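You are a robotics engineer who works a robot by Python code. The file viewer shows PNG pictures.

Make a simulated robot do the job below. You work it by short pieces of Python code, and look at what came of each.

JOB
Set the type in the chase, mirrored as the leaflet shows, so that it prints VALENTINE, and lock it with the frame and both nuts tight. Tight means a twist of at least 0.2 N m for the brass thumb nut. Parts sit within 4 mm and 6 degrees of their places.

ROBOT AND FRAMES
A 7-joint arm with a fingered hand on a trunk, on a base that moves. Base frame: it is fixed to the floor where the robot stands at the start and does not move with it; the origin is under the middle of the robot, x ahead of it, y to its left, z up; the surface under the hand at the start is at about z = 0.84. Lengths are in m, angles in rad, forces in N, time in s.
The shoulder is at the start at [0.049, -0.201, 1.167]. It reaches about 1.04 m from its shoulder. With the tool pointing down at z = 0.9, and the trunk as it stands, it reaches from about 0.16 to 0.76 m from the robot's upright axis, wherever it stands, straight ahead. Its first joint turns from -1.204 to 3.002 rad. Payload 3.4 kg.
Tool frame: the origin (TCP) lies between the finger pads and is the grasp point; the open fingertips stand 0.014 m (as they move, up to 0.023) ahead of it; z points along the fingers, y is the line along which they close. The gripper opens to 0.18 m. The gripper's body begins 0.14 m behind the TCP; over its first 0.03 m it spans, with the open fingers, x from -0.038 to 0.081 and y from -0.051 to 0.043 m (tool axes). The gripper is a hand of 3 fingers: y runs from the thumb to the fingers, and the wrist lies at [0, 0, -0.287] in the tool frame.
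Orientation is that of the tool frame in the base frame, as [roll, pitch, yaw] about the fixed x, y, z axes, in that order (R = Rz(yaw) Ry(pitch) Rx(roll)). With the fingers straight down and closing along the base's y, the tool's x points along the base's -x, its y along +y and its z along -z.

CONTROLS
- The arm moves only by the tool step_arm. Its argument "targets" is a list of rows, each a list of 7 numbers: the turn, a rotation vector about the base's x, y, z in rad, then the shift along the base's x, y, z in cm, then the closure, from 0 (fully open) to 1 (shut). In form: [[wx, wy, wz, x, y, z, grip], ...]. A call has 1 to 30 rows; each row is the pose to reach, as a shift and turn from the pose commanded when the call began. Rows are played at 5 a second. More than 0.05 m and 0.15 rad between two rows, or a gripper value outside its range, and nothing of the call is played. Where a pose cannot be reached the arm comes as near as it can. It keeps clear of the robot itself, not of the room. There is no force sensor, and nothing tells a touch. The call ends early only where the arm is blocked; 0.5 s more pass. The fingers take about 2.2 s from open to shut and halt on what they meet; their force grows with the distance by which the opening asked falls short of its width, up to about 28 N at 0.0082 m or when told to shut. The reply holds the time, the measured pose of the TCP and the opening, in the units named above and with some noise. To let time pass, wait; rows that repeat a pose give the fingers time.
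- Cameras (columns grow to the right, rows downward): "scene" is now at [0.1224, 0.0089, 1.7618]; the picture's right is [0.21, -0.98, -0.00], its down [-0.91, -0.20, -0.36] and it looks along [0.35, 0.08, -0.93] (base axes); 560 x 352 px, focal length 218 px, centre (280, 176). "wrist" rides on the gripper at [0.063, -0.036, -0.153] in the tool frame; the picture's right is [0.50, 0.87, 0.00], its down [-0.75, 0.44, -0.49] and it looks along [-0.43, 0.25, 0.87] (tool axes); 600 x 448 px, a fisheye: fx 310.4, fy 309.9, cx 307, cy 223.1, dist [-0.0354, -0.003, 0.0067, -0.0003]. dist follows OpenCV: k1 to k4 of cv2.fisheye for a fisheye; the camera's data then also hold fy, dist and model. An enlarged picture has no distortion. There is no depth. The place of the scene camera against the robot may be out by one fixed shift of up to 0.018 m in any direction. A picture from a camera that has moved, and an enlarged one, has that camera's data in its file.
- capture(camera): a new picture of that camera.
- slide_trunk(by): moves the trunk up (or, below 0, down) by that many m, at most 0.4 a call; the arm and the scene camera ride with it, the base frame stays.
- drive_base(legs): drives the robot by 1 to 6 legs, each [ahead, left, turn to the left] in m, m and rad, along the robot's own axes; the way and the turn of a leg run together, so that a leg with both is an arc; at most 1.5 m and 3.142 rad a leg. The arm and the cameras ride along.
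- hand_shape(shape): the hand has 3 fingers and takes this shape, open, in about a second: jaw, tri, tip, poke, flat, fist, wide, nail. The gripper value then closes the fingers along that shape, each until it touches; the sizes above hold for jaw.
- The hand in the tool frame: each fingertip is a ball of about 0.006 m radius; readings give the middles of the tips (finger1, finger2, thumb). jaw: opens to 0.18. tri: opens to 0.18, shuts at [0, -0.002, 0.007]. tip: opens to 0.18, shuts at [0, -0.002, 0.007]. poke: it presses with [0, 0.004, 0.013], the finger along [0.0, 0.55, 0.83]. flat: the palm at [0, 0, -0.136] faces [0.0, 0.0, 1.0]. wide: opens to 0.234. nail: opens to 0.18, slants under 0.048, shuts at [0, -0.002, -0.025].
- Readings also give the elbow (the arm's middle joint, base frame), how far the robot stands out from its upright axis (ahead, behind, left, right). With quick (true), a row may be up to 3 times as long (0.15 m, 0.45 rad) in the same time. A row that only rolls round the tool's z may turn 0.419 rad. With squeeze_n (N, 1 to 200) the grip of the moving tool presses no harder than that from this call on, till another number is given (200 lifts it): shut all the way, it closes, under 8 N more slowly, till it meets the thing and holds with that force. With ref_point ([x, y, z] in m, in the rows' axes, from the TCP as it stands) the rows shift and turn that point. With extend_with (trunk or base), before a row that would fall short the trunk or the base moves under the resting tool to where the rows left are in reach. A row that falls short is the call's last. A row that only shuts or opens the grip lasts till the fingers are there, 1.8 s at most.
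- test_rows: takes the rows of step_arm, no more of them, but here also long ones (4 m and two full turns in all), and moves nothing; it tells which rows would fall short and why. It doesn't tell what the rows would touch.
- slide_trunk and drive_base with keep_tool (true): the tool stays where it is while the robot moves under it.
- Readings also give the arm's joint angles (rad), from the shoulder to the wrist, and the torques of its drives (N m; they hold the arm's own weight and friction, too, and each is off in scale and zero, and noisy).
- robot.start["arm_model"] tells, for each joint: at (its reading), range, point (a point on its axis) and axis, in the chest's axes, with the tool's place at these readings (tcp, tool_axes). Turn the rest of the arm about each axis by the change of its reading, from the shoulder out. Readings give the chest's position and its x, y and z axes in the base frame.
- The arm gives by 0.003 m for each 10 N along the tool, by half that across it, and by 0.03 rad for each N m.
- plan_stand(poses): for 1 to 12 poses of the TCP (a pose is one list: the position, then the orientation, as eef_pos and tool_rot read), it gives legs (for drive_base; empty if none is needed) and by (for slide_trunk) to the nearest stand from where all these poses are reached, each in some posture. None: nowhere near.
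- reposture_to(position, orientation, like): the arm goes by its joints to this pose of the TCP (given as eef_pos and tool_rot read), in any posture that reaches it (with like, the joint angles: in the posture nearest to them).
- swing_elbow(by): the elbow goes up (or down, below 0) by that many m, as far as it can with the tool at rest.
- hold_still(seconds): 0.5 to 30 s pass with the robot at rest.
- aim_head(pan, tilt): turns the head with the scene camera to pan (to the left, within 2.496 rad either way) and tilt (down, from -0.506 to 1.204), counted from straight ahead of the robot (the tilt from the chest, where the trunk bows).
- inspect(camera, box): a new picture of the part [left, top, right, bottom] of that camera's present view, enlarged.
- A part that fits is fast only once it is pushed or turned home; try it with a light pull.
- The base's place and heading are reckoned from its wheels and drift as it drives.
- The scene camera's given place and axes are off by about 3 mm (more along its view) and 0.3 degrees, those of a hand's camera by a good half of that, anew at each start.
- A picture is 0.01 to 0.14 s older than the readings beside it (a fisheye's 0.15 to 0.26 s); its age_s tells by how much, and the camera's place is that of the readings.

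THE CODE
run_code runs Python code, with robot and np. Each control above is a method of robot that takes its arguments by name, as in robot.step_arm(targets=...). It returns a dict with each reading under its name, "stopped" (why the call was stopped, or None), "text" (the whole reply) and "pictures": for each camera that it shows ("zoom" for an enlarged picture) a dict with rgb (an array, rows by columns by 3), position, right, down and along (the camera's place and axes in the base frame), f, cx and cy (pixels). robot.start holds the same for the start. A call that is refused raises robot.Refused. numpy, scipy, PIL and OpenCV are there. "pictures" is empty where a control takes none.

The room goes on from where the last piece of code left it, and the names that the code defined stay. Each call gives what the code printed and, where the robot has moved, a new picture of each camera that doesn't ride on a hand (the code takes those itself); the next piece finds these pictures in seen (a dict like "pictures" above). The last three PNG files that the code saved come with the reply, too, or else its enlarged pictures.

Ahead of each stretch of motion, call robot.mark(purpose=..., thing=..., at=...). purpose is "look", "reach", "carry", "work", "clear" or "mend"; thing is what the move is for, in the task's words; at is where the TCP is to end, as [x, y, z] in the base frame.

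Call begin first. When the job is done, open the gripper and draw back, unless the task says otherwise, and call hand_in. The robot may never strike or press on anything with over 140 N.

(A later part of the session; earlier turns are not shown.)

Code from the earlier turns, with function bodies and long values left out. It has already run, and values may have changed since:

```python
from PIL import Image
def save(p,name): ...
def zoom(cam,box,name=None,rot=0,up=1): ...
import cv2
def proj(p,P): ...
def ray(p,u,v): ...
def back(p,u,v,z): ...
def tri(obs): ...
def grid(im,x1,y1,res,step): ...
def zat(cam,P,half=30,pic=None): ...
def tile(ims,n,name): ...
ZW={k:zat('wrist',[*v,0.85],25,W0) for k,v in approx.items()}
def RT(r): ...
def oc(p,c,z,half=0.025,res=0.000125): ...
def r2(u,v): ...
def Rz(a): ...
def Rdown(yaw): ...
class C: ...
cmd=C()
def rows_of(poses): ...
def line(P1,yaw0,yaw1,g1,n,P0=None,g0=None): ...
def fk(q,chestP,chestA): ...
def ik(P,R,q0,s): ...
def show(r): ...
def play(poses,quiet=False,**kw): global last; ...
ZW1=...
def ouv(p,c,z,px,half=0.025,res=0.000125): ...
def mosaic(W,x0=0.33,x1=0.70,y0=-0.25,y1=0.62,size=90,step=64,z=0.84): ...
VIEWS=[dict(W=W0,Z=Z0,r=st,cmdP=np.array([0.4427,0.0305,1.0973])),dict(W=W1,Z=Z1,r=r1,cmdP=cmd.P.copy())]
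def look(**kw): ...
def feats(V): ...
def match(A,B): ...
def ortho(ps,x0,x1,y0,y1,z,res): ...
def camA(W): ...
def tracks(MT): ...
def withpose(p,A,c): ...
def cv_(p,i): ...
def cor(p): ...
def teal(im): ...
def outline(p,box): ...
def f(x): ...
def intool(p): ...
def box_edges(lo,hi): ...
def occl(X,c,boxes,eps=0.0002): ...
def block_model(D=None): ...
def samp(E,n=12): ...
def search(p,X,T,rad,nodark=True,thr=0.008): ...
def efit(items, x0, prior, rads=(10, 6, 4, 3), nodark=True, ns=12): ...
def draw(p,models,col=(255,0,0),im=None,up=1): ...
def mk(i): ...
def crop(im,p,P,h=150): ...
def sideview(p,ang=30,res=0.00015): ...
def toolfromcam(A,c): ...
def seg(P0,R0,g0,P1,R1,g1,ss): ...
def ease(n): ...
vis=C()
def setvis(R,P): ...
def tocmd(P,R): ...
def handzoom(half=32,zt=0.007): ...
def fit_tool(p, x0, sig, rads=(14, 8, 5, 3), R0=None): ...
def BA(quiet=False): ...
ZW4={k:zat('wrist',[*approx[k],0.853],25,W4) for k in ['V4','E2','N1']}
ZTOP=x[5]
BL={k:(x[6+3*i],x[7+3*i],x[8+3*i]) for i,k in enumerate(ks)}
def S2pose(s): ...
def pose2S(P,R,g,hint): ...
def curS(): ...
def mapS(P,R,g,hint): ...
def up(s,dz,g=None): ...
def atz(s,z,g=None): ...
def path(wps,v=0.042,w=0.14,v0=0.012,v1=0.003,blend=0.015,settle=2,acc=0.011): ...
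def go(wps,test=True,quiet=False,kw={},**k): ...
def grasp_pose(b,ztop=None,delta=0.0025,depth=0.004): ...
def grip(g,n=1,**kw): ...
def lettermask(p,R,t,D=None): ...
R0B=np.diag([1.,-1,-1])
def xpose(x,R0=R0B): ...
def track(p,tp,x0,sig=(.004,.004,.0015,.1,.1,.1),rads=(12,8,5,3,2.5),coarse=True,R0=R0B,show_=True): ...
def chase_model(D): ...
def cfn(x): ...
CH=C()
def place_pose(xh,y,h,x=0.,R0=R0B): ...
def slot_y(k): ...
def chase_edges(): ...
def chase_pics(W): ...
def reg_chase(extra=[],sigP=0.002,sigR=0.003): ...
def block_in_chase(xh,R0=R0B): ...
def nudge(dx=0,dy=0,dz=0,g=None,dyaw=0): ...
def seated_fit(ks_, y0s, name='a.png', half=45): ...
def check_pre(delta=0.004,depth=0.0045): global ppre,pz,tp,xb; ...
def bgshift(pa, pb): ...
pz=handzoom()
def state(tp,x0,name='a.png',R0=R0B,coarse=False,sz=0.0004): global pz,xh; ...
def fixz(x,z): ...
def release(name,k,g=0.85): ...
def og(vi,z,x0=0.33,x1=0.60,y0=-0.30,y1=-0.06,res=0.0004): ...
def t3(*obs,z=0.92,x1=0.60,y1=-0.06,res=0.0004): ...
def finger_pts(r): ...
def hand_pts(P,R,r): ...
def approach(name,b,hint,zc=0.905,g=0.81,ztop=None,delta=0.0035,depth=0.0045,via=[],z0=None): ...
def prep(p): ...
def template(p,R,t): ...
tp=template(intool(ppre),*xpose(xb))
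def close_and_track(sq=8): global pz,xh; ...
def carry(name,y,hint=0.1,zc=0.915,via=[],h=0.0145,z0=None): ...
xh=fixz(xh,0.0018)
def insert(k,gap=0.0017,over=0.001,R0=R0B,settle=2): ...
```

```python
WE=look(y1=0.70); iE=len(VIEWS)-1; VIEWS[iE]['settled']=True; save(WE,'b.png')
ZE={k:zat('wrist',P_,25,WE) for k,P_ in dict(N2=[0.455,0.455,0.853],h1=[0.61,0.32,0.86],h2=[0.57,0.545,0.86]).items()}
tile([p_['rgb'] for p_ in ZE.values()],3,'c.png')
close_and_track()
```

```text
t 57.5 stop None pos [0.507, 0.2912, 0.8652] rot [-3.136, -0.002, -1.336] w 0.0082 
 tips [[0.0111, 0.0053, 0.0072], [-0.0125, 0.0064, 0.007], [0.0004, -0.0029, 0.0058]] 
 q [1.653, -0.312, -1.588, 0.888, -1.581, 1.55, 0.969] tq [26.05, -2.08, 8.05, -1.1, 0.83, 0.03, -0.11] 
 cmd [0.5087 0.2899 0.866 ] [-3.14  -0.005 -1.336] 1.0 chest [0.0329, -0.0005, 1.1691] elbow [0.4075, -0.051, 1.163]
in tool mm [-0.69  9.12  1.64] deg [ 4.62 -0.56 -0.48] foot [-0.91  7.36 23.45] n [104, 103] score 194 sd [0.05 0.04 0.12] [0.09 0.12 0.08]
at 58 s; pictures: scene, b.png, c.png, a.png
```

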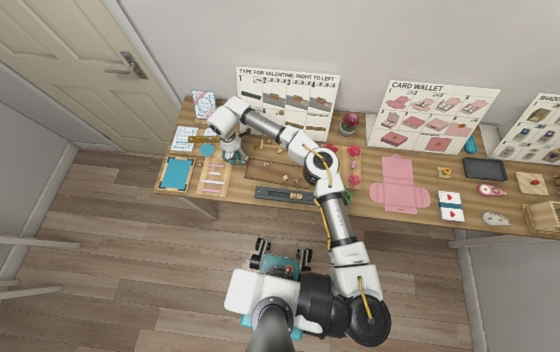

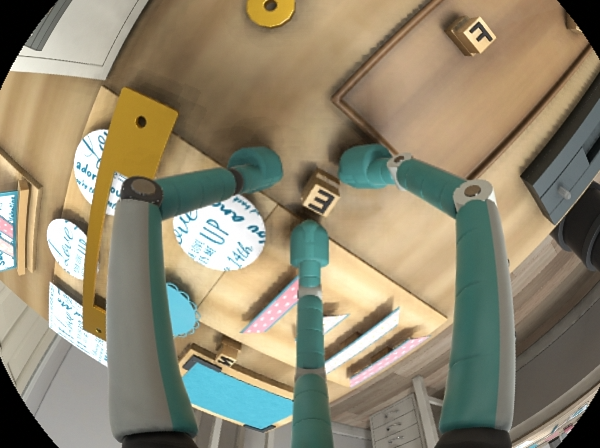

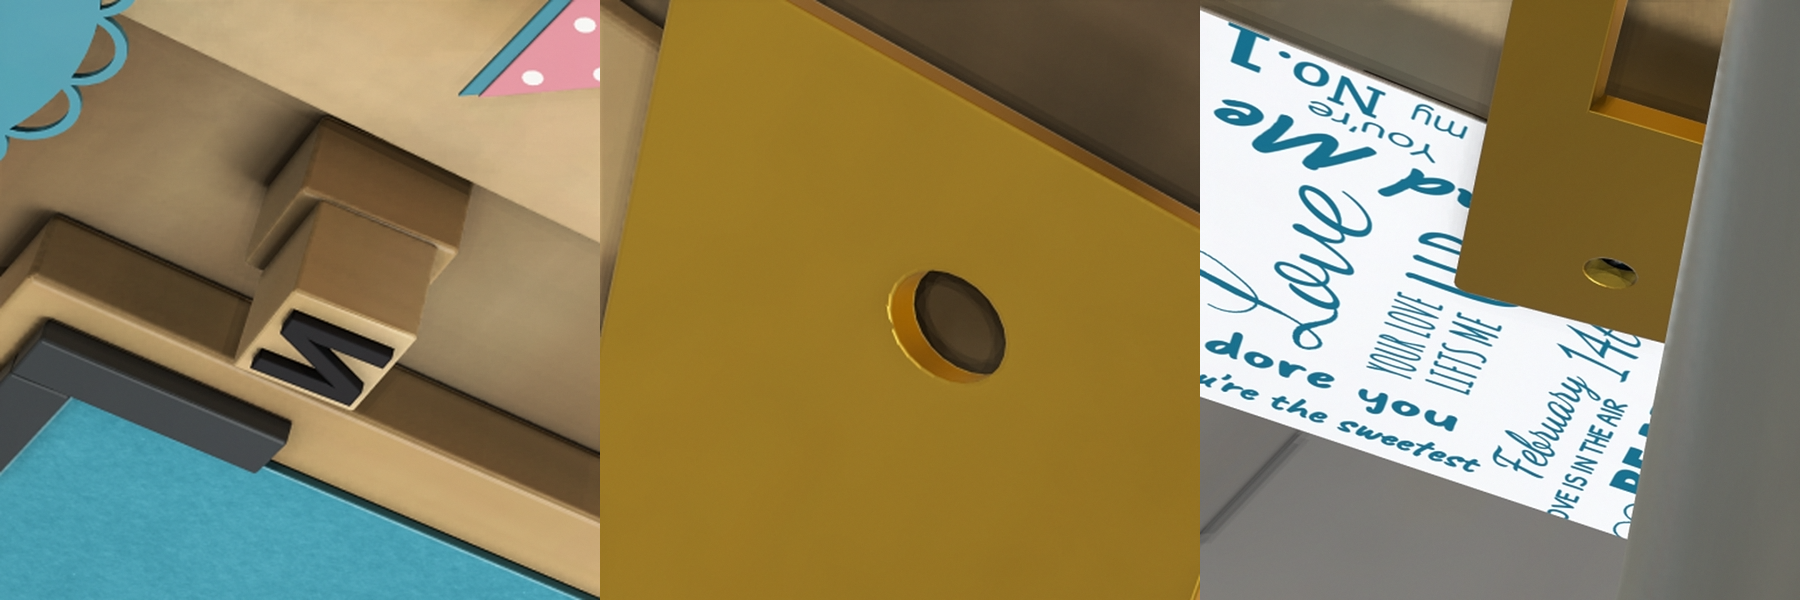

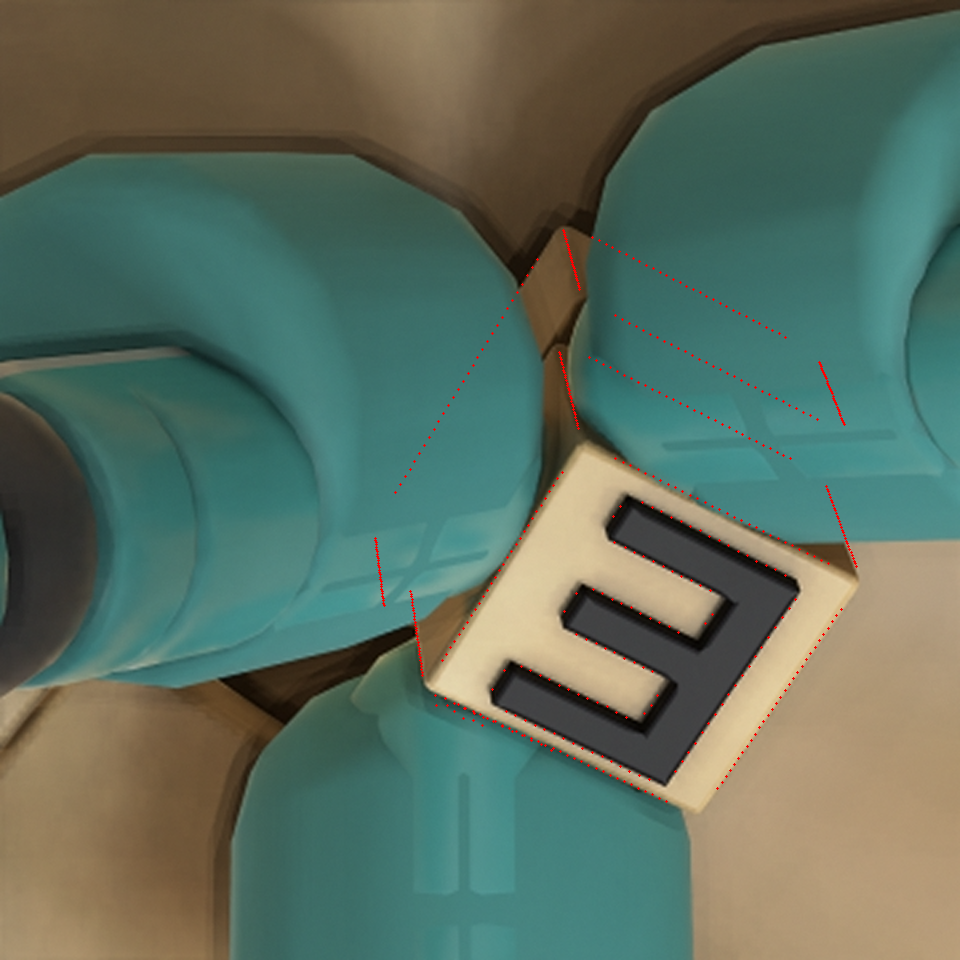

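```python
carry('E',slot_y(3)+0.0035,zc=0.918)
state(tp,xh,sz=0.0004);
```

```text
t 62.4 stop None pos [0.3915, 0.0425, 0.8869] rot [3.059, -0.007, 0.087] w 0.0076 
 tips [[0.01, 0.0047, 0.0065], [-0.0121, 0.0062, 0.0071], [0.0004, -0.0029, 0.0058]] 
 q [1.681, 0.302, -1.566, 1.894, -1.571, 1.66, -0.063] tq [24.14, -2.11, 9.5, -1.11, 0.9, 0.12, -0.12] 
 cmd [0.3927 0.042  0.8867] [ 3.056 -0.012  0.083] 1.0 chest [0.0322, -0.0026, 1.1694] elbow [0.424, -0.2862, 1.1745]
in tool mm [-0.51  8.88  1.74] deg [ 9.91 -0.28 -2.01] foot [-0.68  5.11 23.29] n [66, 34] score 86 sd [0.12 0.09 0.29] [0.34 0.28 0.19]
chase reg: shift mm [ 0.49 -1.71  0.25] mrad [-0.  -2.7 -0.6] 372 0.54
vis [0.3914 0.0416 0.8859] [ 3.0564 -0.0083  0.0839] cmd-vis mm [1.34 0.42 0.74] mrad [-0.2 -3.9 -0.9]
in chase: top [  0.09 -13.82  25.65] foot [  0.11 -11.9    3.86] deg [ 5.02 -0.13  1.53]
at 62 s; pictures: scene, a.png
```

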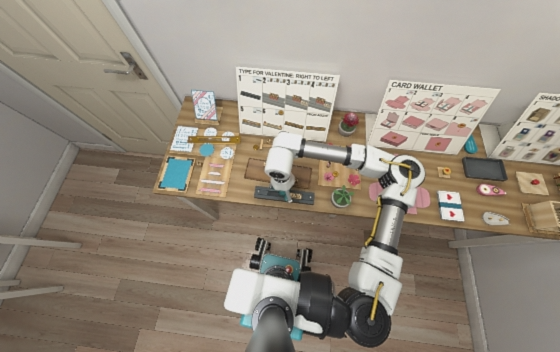

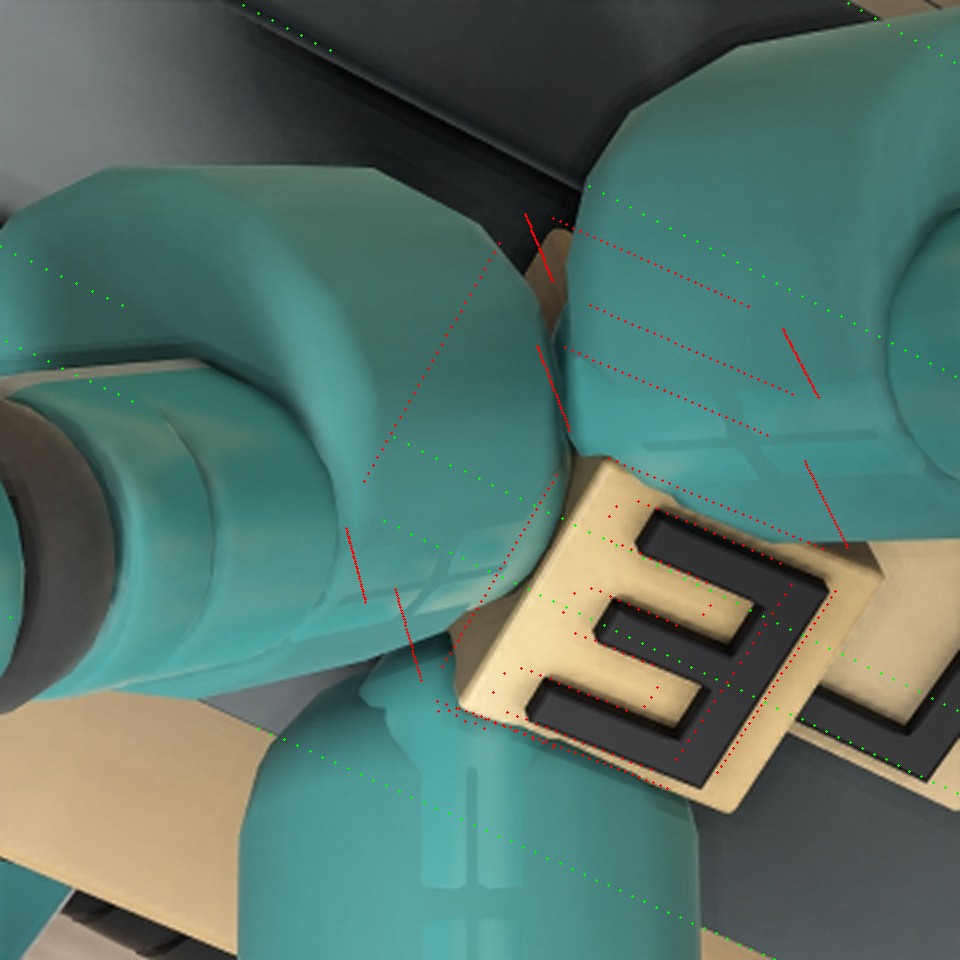

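```python
def state(tp,x0,name='a.png',R0=R0B,coarse=True,sz=0.0004,new=True):
    global xh,pz
    if new: pz=handzoom()
    xh,im=track(pz,tp,x0,sig=(.003,.003,sz,.08,.03,.1),coarse=coarse,R0=R0)
    if new: reg_chase()
    out=block_in_chase(xh,R0)
    q=intool(pz); Ec,Bc=chase_model(CH.D); X,T=samp(Ec,60); Rr,tt=vis.R.T@CH.R,vis.R.T@(CH.t-vis.P); v=~occl(X,Rr.T@(q['position']-tt),Bc)
    for u,w_ in (proj(q,X[v]@Rr.T+tt)+.5)*1.6-.5:
        if abs(u)<3000 and abs(w_)<3000: cv2.circle(im,(int(round(u)),int(round(w_))),1,(0,255,0),-1)
    Image.fromarray(im).save(name); return out
state(tp,[-0.0005,0.0108,0.0018,0.17,0,-0.02],new=False);
```

```text
in tool mm [-0.32 10.62  1.68] deg [ 7.86 -0.11 -2.7 ] foot [-0.43  7.63 23.35] n [102, 46] score 139 sd [0.08 0.06 0.19] [0.16 0.23 0.12]
in chase: top [  0.26 -15.56  25.86] foot [  0.34 -14.42   4.01] deg [ 2.97 -0.26  2.22]
at 62 s; pictures: a.png
```

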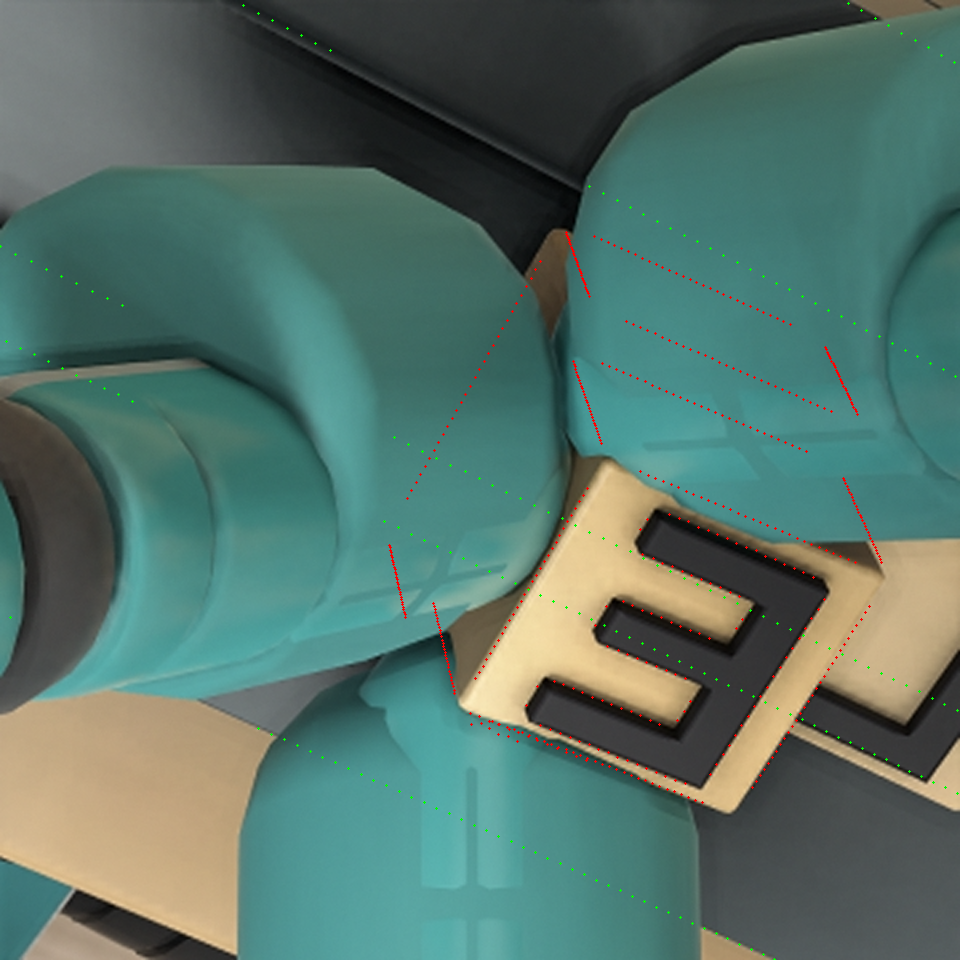

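```python
xh=fixz(xh,0.002); xh[3]+=0.012; block_in_chase(xh)
insert(3,gap=0.002,over=0.0008); state(tp,xh,sz=0.0002);
```

```text
in chase: top [  0.14 -15.68  25.55] foot [  0.21 -14.28   3.72] deg [ 3.66 -0.26  2.23]
t 64.3 stop None pos [0.3924, 0.0422, 0.8729] rot [2.999, -0.007, 0.042] w 0.008 
 tips [[0.0098, 0.0035, 0.0071], [-0.0121, 0.0062, 0.0071], [0.0004, -0.0029, 0.0058]] 
 q [1.674, 0.262, -1.602, 1.861, -1.585, 1.684, -0.014] tq [23.38, -1.23, 9.51, -0.83, 0.88, 0.1, -0.09] 
 cmd [0.3932 0.04   0.8724] [ 2.992 -0.009  0.045] 1.0 chest [0.0322, -0.0024, 1.1694] elbow [0.4297, -0.2706, 1.1701]
in tool mm [-0.46 10.56  1.7 ] deg [ 8.34  0.35 -2.65] foot [-0.41  7.39 23.35] n [101, 53] score 154 sd [0.07 0.05 0.16] [0.17 0.2  0.11]
chase reg: shift mm [ 0.89 -0.19  0.31] mrad [ 0.2 -2.9 -1.1] 325 0.48
vis [0.3919 0.0408 0.8723] [ 2.999  -0.0083  0.041 ] cmd-vis mm [ 1.36 -0.77  0.11] mrad [-6.8 -1.3  3.6]
in chase: top [  0.04 -16.36  12.8 ] foot [  0.28 -16.31  -9.07] deg [ 0.14 -0.64 -0.27]
at 64 s; pictures: scene, a.png
```

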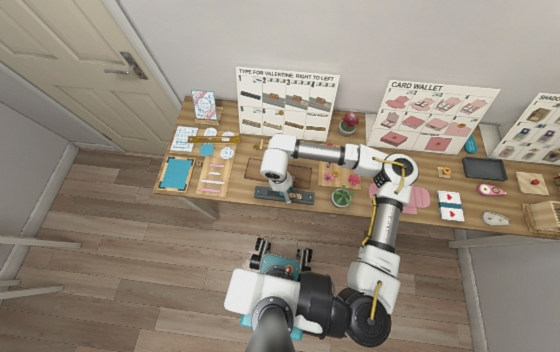

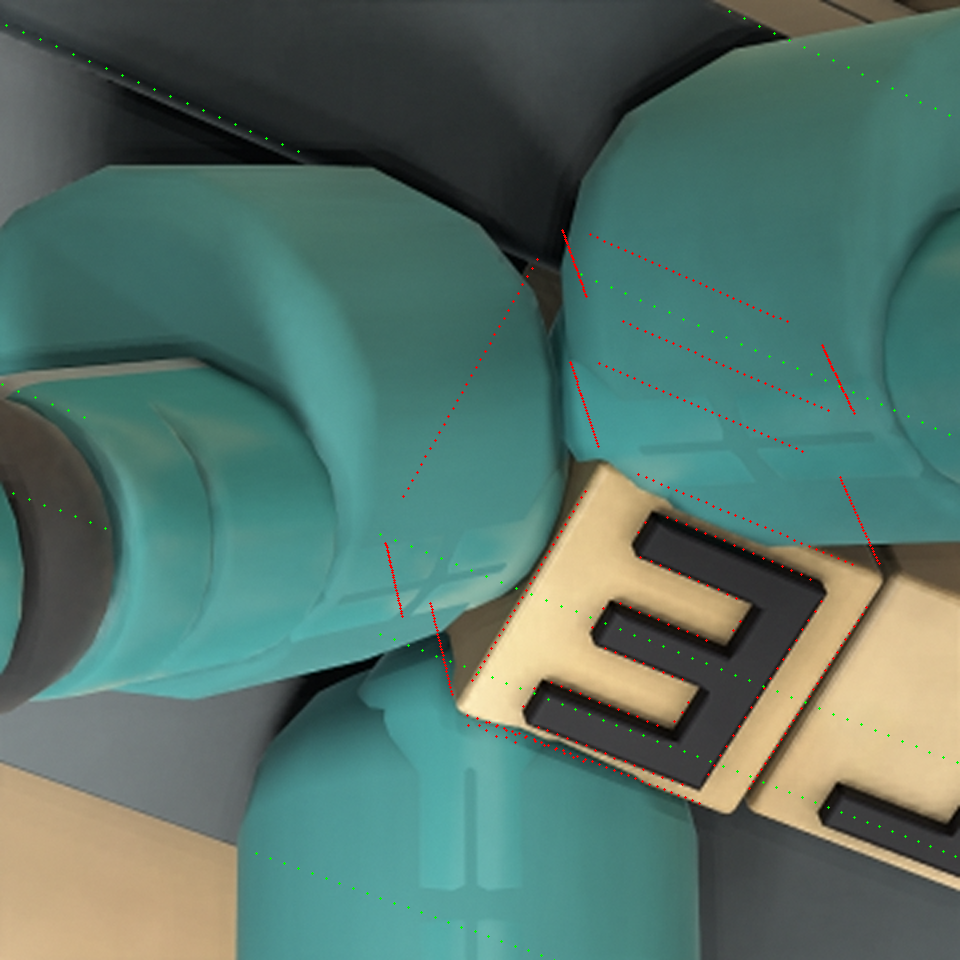

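```python
robot.mark(purpose='clear',thing='type E',at=[float(a) for a in cmd.P+[0,0,0.03]])
r=grip(0.85,2); seated_fit(None,[slot_y(3)]); print(slot_y(3))
def face(p,b,ztop,h=0.001,half=0.011,res=0.00005):
    a=np.arange(-half,half,res)+res/2; Xg,Yg=np.meshgrid(-a,-a,indexing='ij'); P_=np.stack([Xg,Yg,np.full_like(Xg,h)],-1)@Rz(b[2]).T+[b[0],b[1],ztop]
    uv=proj(p,P_).astype(np.float32); im=cv2.remap(np.asarray(p['rgb']).astype(np.uint8),uv[...,0],uv[...,1],cv2.INTER_CUBIC)
    n=im.shape[0]; cv2.line(im,(n//2,0),(n//2,n),(255,0,0),1); cv2.line(im,(0,n//2),(n,n//2),(255,0,0),1)
    for s_ in (-1,1): cv2.line(im,(0,int(n/2+s_*0.006/res)),(n,int(n/2+s_*0.006/res)),(0,255,0),1)
    return im
E_,B_=block_model()
fnI=lambda x:(E_,B_,Rz(x[3]),np.array(x[:3]))
xI=efit([(cv_(ZW['I'],0),fnI),(cv_(ZW1['I'],1),fnI)],[0.468,0.0588,0.8671,np.radians(-45)],lambda x:[]); print(xI); BL['I']=(xI[0],xI[1],xI[3]); ZI=xI[2]
tile([face(cv_(ZW['N1'],0),BL['N1'],ZTOP),face(cv_(ZW4['N1'],4),BL['N1'],ZTOP),face(cv_(ZW1['I'],1),BL['I'],ZI),face(cv_(ZW['I'],0),BL['I'],ZI),face(cv_(ZW1['T'],1),BL['T'],ZTOP),face(cv_(ZW['L'],0),BL['L'],ZTOP)],3,'b.png')
```

```text
t 65.7 stop None pos [0.3925, 0.042, 0.8729] rot [2.997, -0.007, 0.042] w 0.029 
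 tips [[0.0179, 0.0095, 0.0068], [-0.0181, 0.0099, 0.0078], [-0.0002, -0.0189, 0.0071]] 
 q [1.674, 0.262, -1.602, 1.861, -1.585, 1.684, -0.014] tq [23.99, -1.91, 9.68, -0.86, 0.92, 0.1, -0.04] 
 cmd [0.3932 0.04   0.8724] [ 2.992 -0.009  0.045] 0.85 chest [0.0322, -0.0024, 1.1694] elbow [0.4304, -0.2714, 1.1682]
chase reg: shift mm [ 1.01 -0.66  0.04] mrad [-0.2 -1.5 -0.3] 348 0.41
vis [0.3921 0.0401 0.872 ] [ 2.9985 -0.0069  0.0415] cmd-vis mm [ 1.16 -0.1   0.37] mrad [-6.2 -2.7  3. ]
seated [  0.23 -16.78  11.71] [-1.11 -0.21 -0.72] 161 0.53
-0.016950000000000007
[ 0.46788585  0.05890081  0.86725504 -0.76517946]
at 66 s; pictures: scene, a.png, b.png
```

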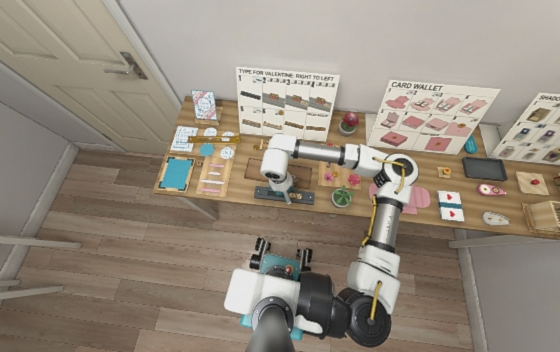

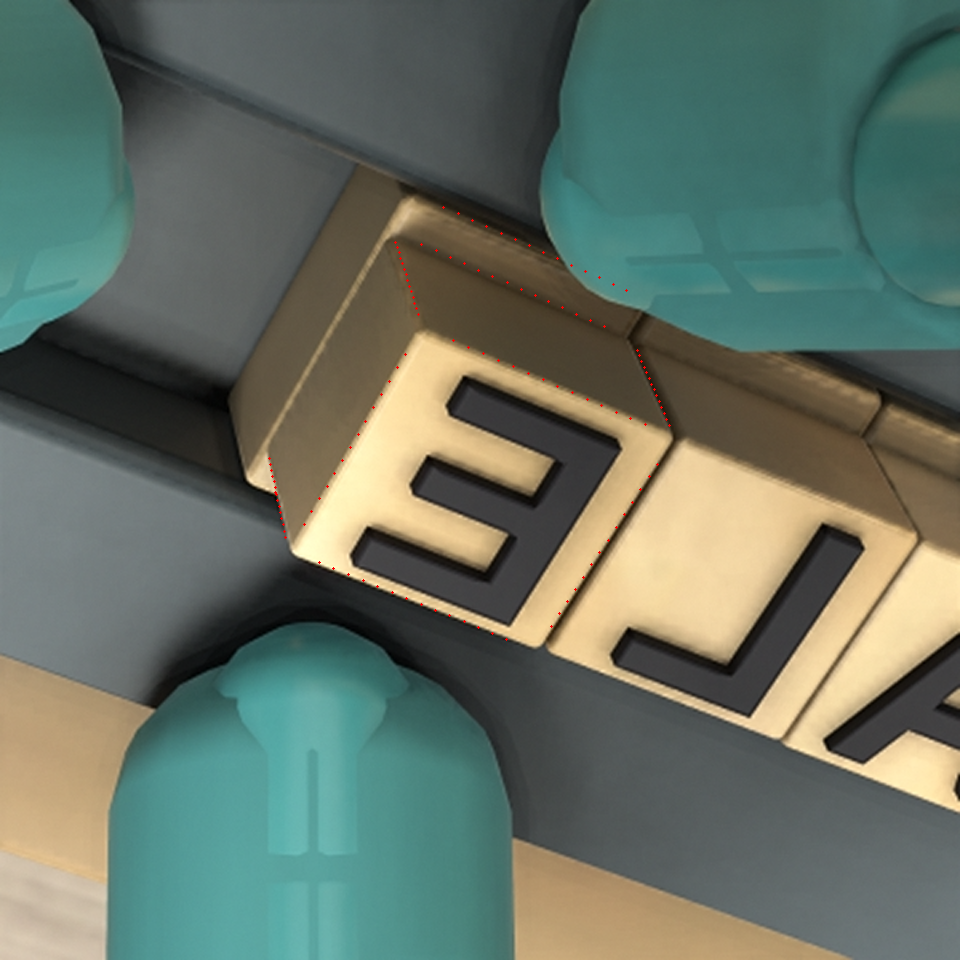

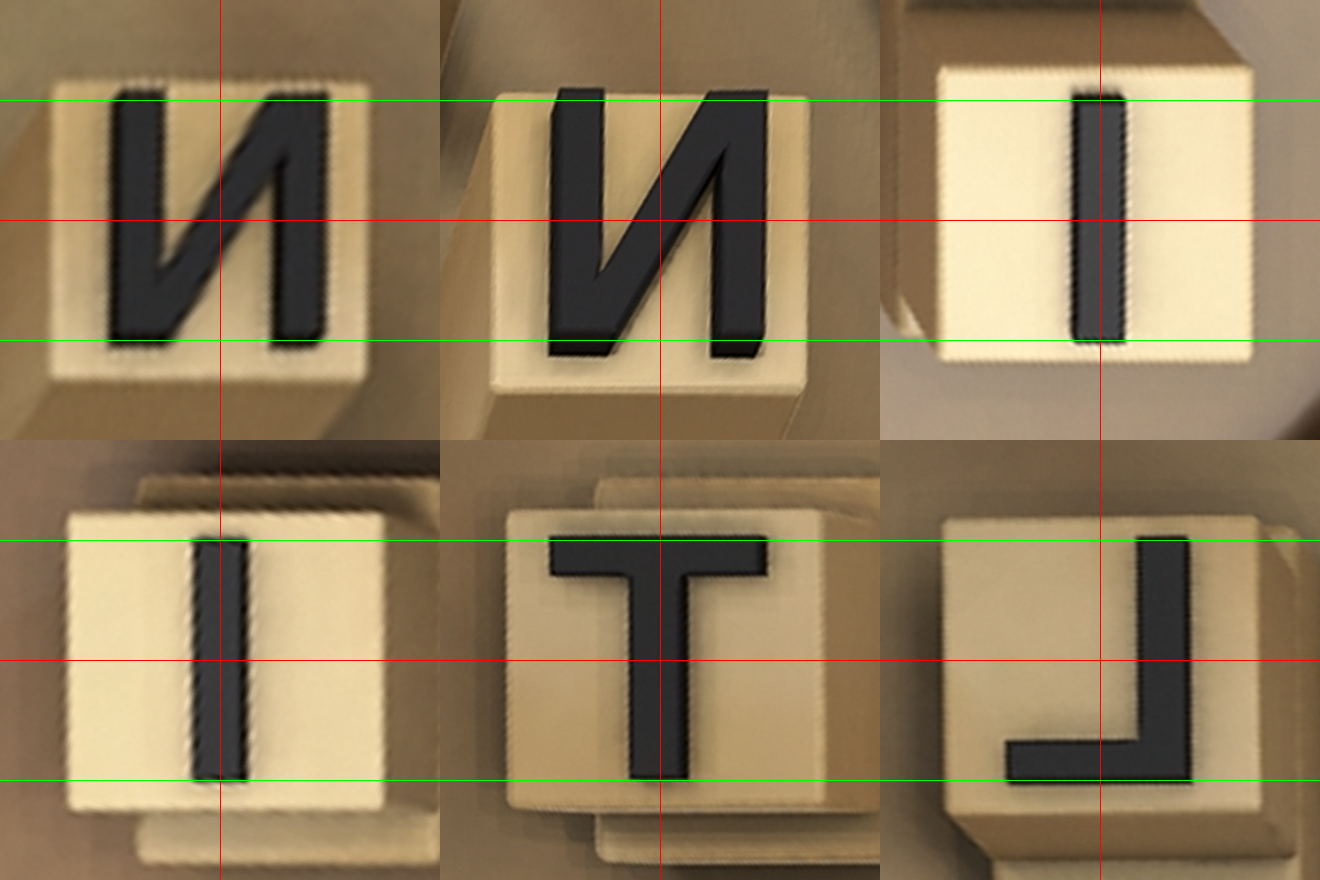

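```python
approach('N',BL['N1'],1.25,zc=0.91,g=0.82,delta=0.002)
```

```text
t 69.4 stop None pos [0.6337, 0.1752, 0.865] rot [3.141, 0.009, 1.258] w 0.0342 
 tips [[0.0204, 0.0111, 0.0066], [-0.0201, 0.0112, 0.0062], [0.0005, -0.0228, 0.0071]] 
 q [1.642, -0.147, -1.557, 0.714, -1.606, 1.571, -1.965] tq [28.86, -1.56, 7.45, -0.56, 0.96, 0.02, -0.07] 
 cmd [0.6347 0.1741 0.8659] [3.137 0.005 1.254] 0.82 chest [0.0335, 0.0001, 1.1687] elbow [0.4233, -0.1132, 1.1603]
in tool mm [-0.28  1.61  2.69] deg [-0.07  0.23  0.61] 332 0.58
{'Xb': 420, 'Tb': 420, 'XL': 130, 'TL': 130}
at 69 s; pictures: scene, a.png
```

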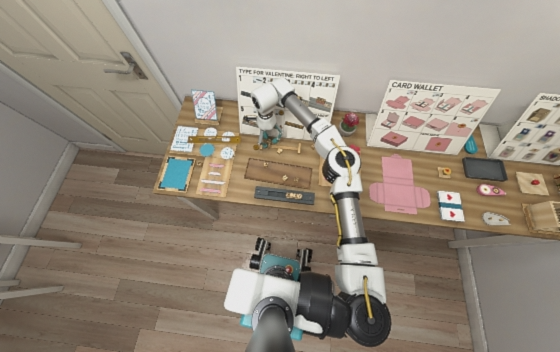

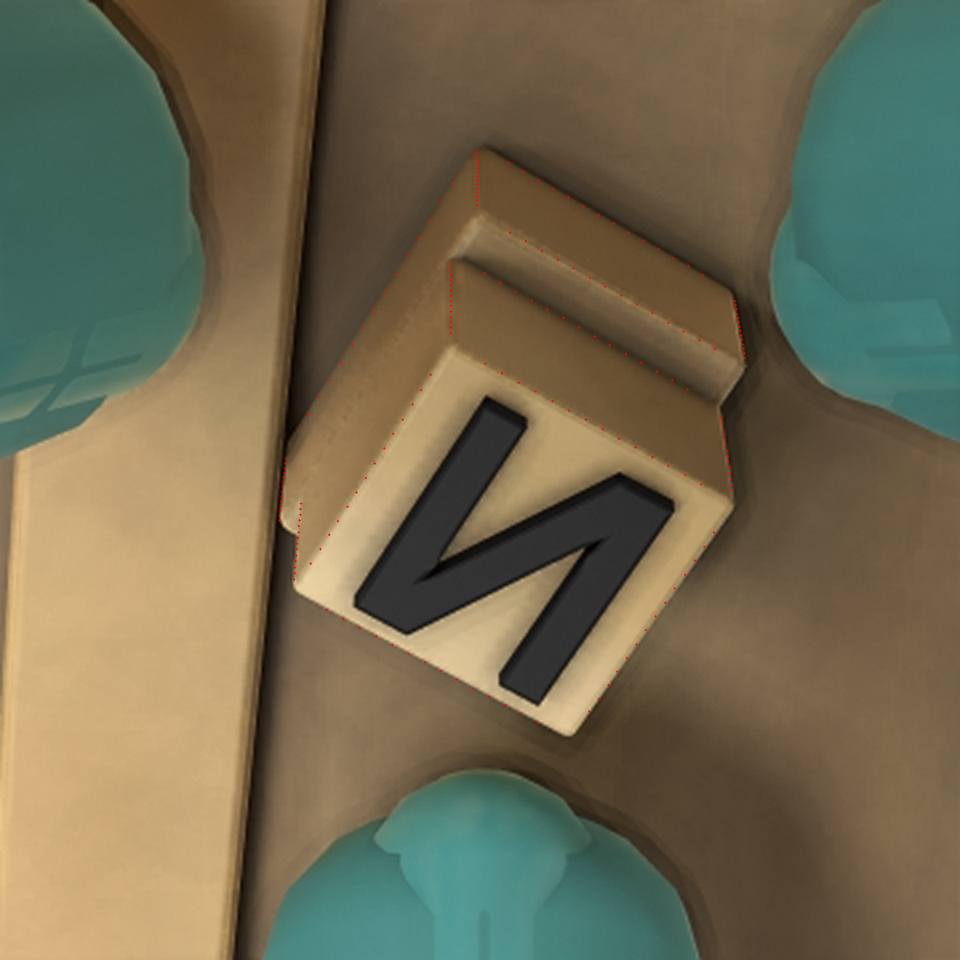

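```python
WN=look(); iN=len(VIEWS)-1; VIEWS[iN]['settled']=True; save(WN,'b.png')
ZN={k:zat('wrist',P_,30,WN) for k,P_ in dict(nut1=[0.595,0.227,0.848],E2=[0.597,0.113,0.85],h1=[0.61,0.32,0.86]).items()}
close_and_track()
```

```text
t 71.1 stop None pos [0.6335, 0.1753, 0.8652] rot [3.141, 0.009, 1.258] w 0.0126 
 tips [[0.0123, 0.0048, 0.0069], [-0.0122, 0.005, 0.0073], [0.0002, -0.0077, 0.0046]] 
 q [1.642, -0.147, -1.557, 0.714, -1.606, 1.571, -1.965] tq [29.52, -1.89, 7.26, -0.67, 1.0, 0.09, -0.05] 
 cmd [0.6347 0.1741 0.8659] [3.137 0.005 1.254] 1.0 chest [0.0335, 0.0001, 1.1687] elbow [0.4233, -0.1132, 1.1603]
in tool mm [0.13 5.58 1.59] deg [ 4.02 -0.24  0.47] foot [ 0.04  4.04 23.41] n [126, 145] score 231 sd [0.04 0.03 0.1 ] [0.08 0.07 0.07]
at 71 s; pictures: scene, b.png, a.png
```

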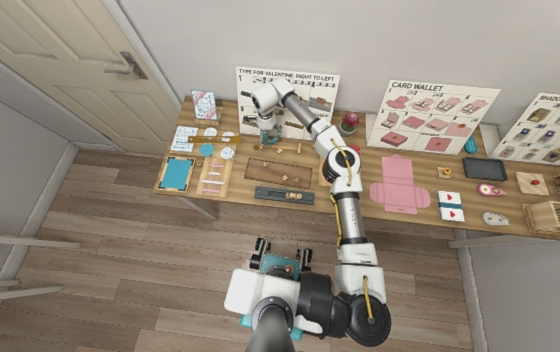

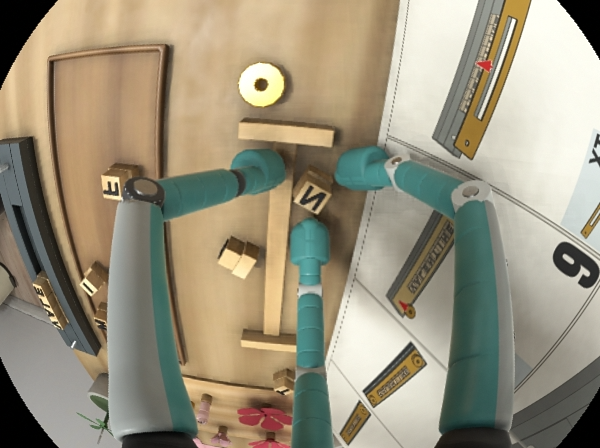

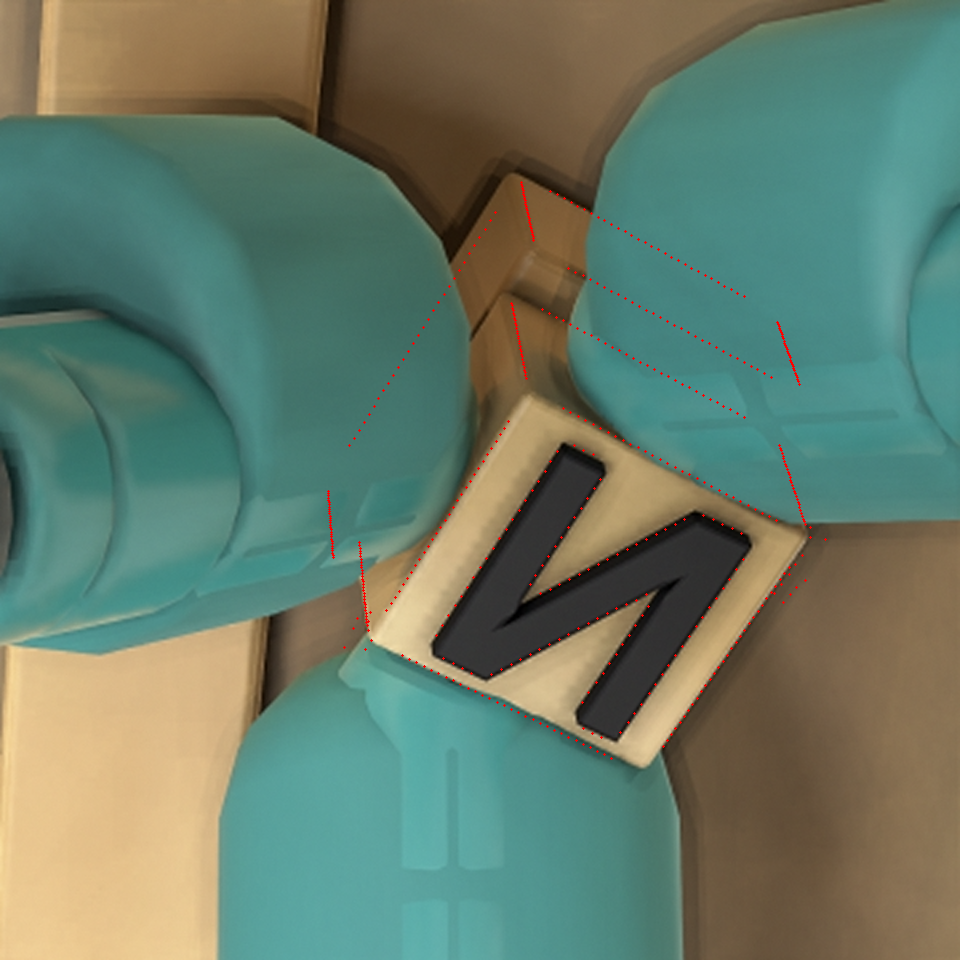

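```python
def clean(tp):
    k=(np.abs(tp['XL'][:,0])<0.0068)&(np.abs(tp['XL'][:,1])<0.007); tp['XL']=tp['XL'][k]; tp['TL']=tp['TL'][k]
clean(tp); xh[3]+=0.015
carry('N',slot_y(4)+0.0038,zc=0.918)
state(tp,xh,sz=0.0004);
```

```text
t 75.4 stop None pos [0.3903, 0.0554, 0.887] rot [3.052, -0.006, 0.107] w 0.0115 
 tips [[0.0107, 0.0041, 0.0073], [-0.0122, 0.005, 0.0073], [0.0, -0.0076, 0.005]] 
 q [1.677, 0.265, -1.564, 1.873, -1.571, 1.669, -0.072] tq [24.21, -1.64, 9.72, -0.94, 0.95, 0.09, -0.06] 
 cmd [0.3905 0.0547 0.8868] [ 3.05  -0.006  0.104] 1.0 chest [0.0335, -0.0024, 1.1688] elbow [0.4256, -0.2701, 1.1729]
in tool mm [0.59 5.69 0.54] deg [ 6.58 -0.61 -0.86] foot [ 0.34  3.18 22.28] n [110, 105] score 183 sd [0.06 0.04 0.15] [0.1  0.08 0.1 ]
chase reg: shift mm [-0.28  0.35 -0.9 ] mrad [ 0.8 -0.7 -1. ] 337 0.54
vis [0.3897 0.0538 0.8862] [ 3.0512 -0.0062  0.1066] cmd-vis mm [0.83 0.93 0.55] mrad [-1.3  0.2 -2.9]
in chase: top [ 0.73  1.78 26.88] foot [0.61 2.32 5.01] deg [1.4  0.31 1.66]
at 75 s; pictures: scene, a.png
```

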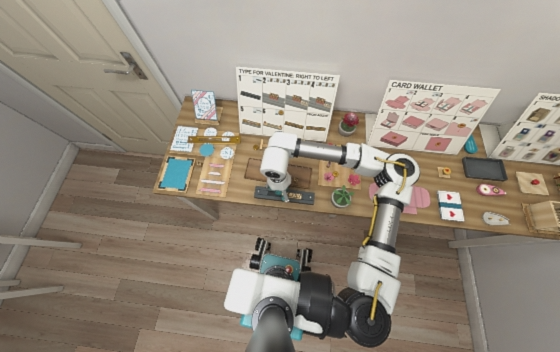

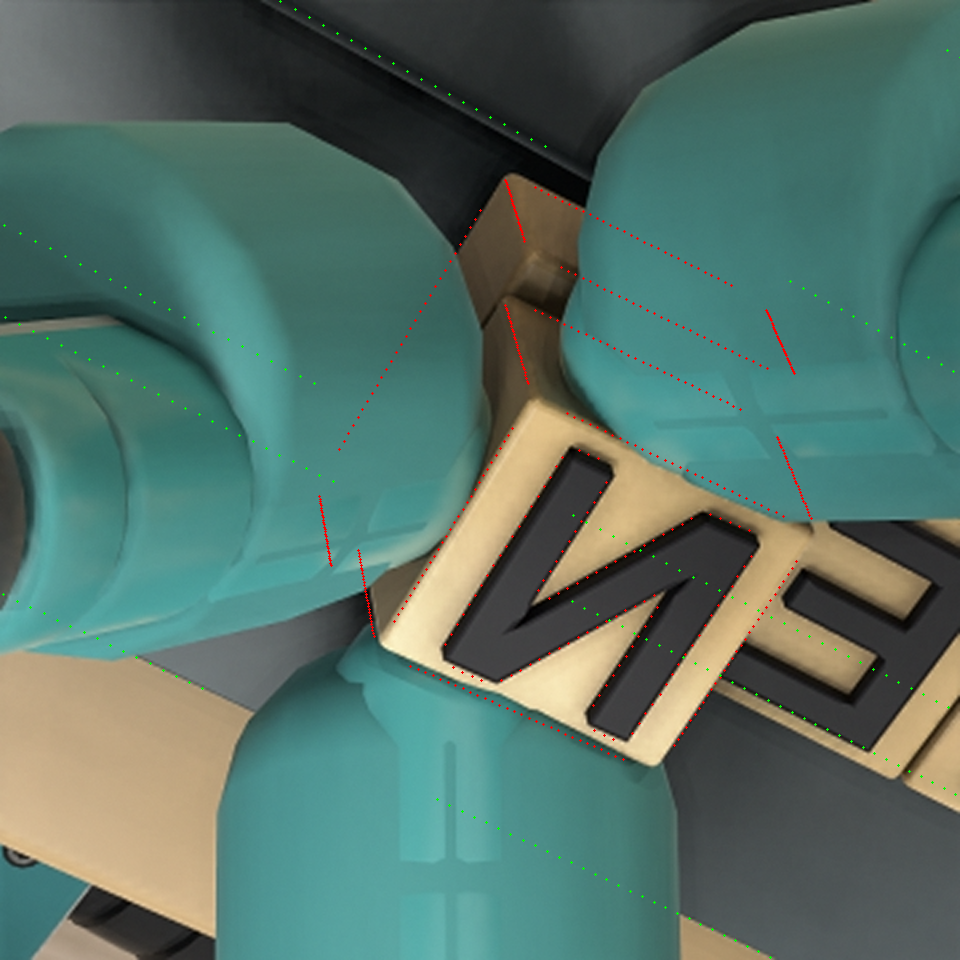

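```python
xh=fixz(xh,0.0018); block_in_chase(xh)
def finish(name,k,gap=0.0018,over=0.0009):
    insert(k,gap=gap,over=over); Rb,tb=state(tp,xh,sz=0.0002,name='b.png',coarse=False)
    if tb[2]<0.0145 and abs(tb[0])<0.0015 and tb[1]<slot_y(k)+0.0018:
        robot.mark(purpose='clear',thing='type '+name,at=[float(a) for a in cmd.P+[0,0,0.03]])
        r=grip(0.85,2); seated_fit(None,[slot_y(k)]); print(slot_y(k))
    else: print('NOT RELEASED')
finish('N',4)
```

```text
in chase: top [ 0.25  1.31 25.66] foot [0.12 1.84 3.79] deg [1.4  0.31 1.66]
t 77.1 stop None pos [0.3885, 0.0519, 0.8727] rot [3.031, -0.004, 0.073] w 0.0125 
 tips [[0.0107, 0.005, 0.0068], [-0.0122, 0.005, 0.0073], [0.0, -0.007, 0.0042]] 
 q [1.665, 0.255, -1.587, 1.864, -1.59, 1.669, -0.037] tq [24.02, -1.06, 9.53, -0.66, 0.94, 0.25, -0.02] 
 cmd [0.3907 0.0516 0.8729] [ 3.026 -0.011  0.075] 1.0 chest [0.0335, -0.0023, 1.1688] elbow [0.4319, -0.2646, 1.1644]
in tool mm [0.01 6.32 1.59] deg [ 6.57 -0.29 -1.06] foot [-0.12  3.82 23.32] n [110, 84] score 136 sd [0.06 0.04 0.14] [0.15 0.18 0.1 ]
chase reg: shift mm [ 0.13  1.52 -0.09] mrad [ 1.4 -2.7 -0.8] 315 0.56
vis [0.3894 0.0516 0.8727] [ 3.0293 -0.0083  0.0728] cmd-vis mm [ 1.26 -0.01  0.26] mrad [-3.5 -3.3  2.2]
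in chase: top [-0.48 -1.13 12.49] foot [-0.43 -1.09 -9.38] deg [ 0.13 -0.13 -0.07]
t 78.5 stop None pos [0.3884, 0.0518, 0.8727] rot [3.031, -0.004, 0.073] w 0.0273 
 tips [[0.0168, 0.01, 0.0069], [-0.0188, 0.0093, 0.0076], [0.0006, -0.0194, 0.0067]] 
 q [1.665, 0.255, -1.587, 1.864, -1.59, 1.669, -0.035] tq [23.74, -1.71, 9.41, -0.94, 0.98, 0.12, -0.07] 
 cmd [0.3907 0.0516 0.8729] [ 3.026 -0.011  0.075] 0.85 chest [0.0335, -0.0024, 1.1688] elbow [0.4309, -0.2654, 1.165]
chase reg: shift mm [0.05 1.34 0.05] mrad [ 1.9 -0.2 -0.5] 323 0.44
vis [0.3893 0.0514 0.8727] [ 3.0297 -0.006   0.0727] cmd-vis mm [1.44 0.19 0.21] mrad [-3.7 -5.6  2.3]
seated [ 0.05 -0.7  12.73] [-0.54 -1.22  1.3 ] 144 0.64
-0.0009500000000000064
at 79 s; pictures: scene, b.png, a.png
```

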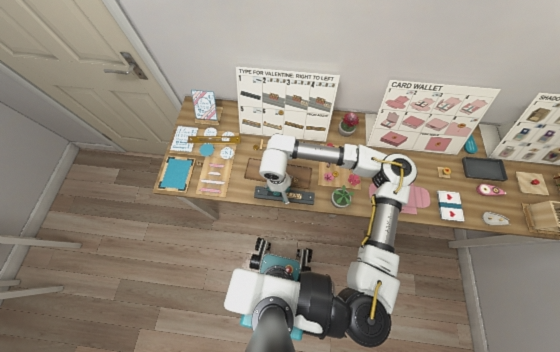

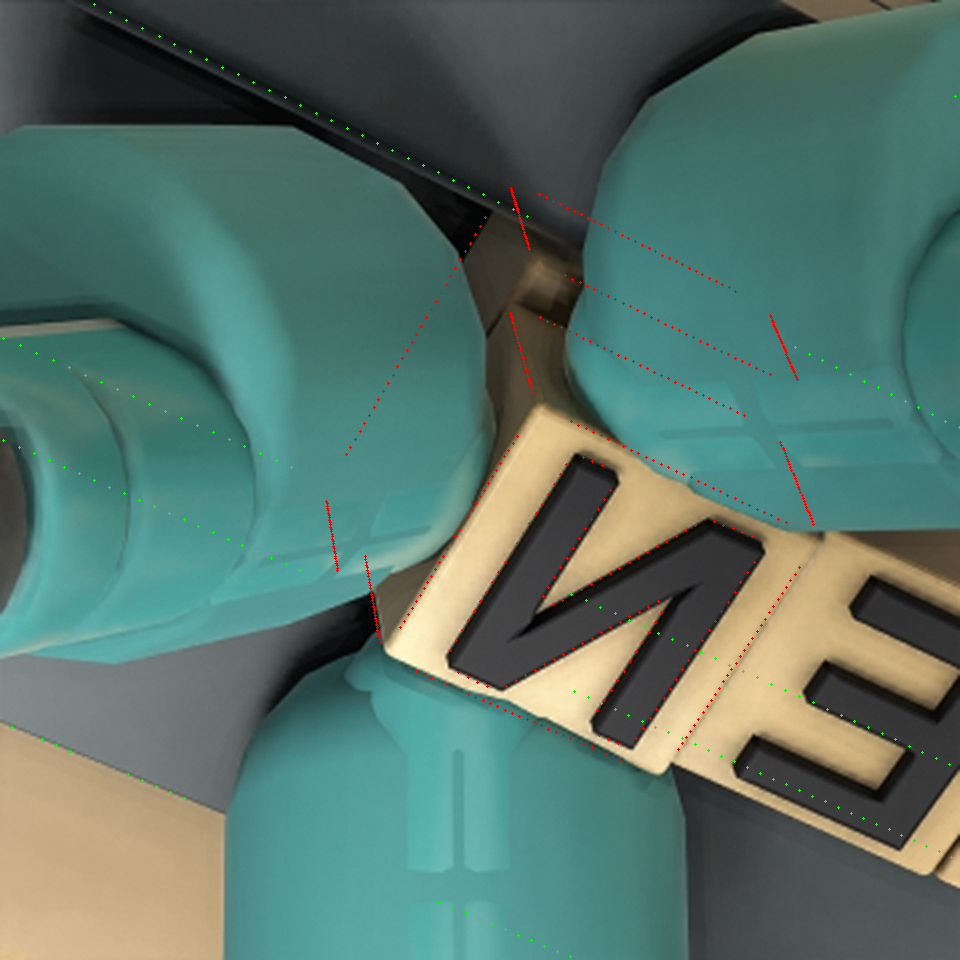

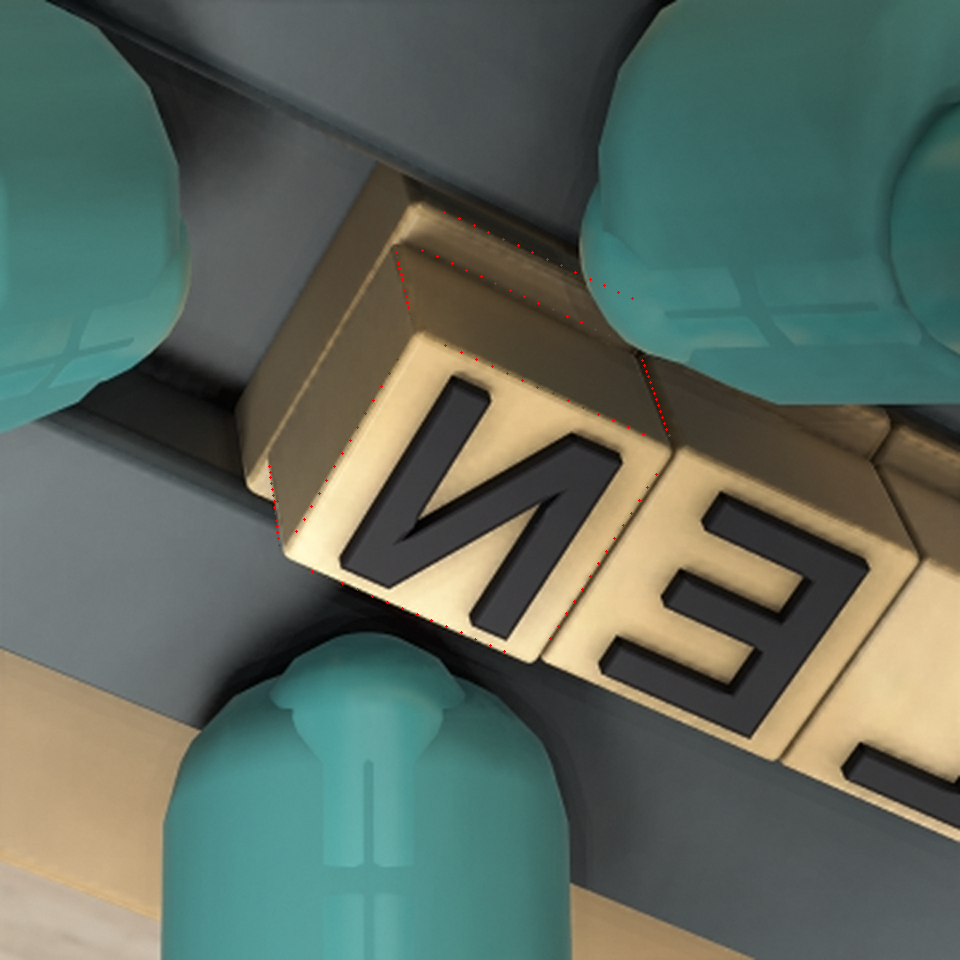

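```python
approach('T',BL['T'],-2.2,zc=0.91,g=0.82,delta=0.002); clean(tp)
WT=look(); iT=len(VIEWS)-1; VIEWS[iT]['settled']=True; save(WT,'b.png')
```

```text
t 83.8 stop None pos [0.6565, -0.0373, 0.8655] rot [-3.136, 0.0, -2.239] w 0.0327 
 tips [[0.0191, 0.0106, 0.0081], [-0.0202, 0.0113, 0.0069], [0.0004, -0.0228, 0.0062]] 
 q [1.637, 0.36, -1.546, 1.134, -1.613, 1.569, 1.443] tq [29.07, -1.38, 9.33, -0.58, 0.9, 0.07, -0.08] 
 cmd [ 0.6571 -0.0395  0.8657] [-3.135e+00  1.000e-03 -2.244e+00] 0.82 chest [0.0331, -0.0027, 1.1676] elbow [0.4163, -0.3044, 1.1574]
in tool mm [-0.3  1.5  3. ] deg [-0.06 -1.39  0.5 ] 224 0.73
{'Xb': 420, 'Tb': 420, 'XL': 69, 'TL': 69}
at 84 s; pictures: scene, a.png, b.png
```

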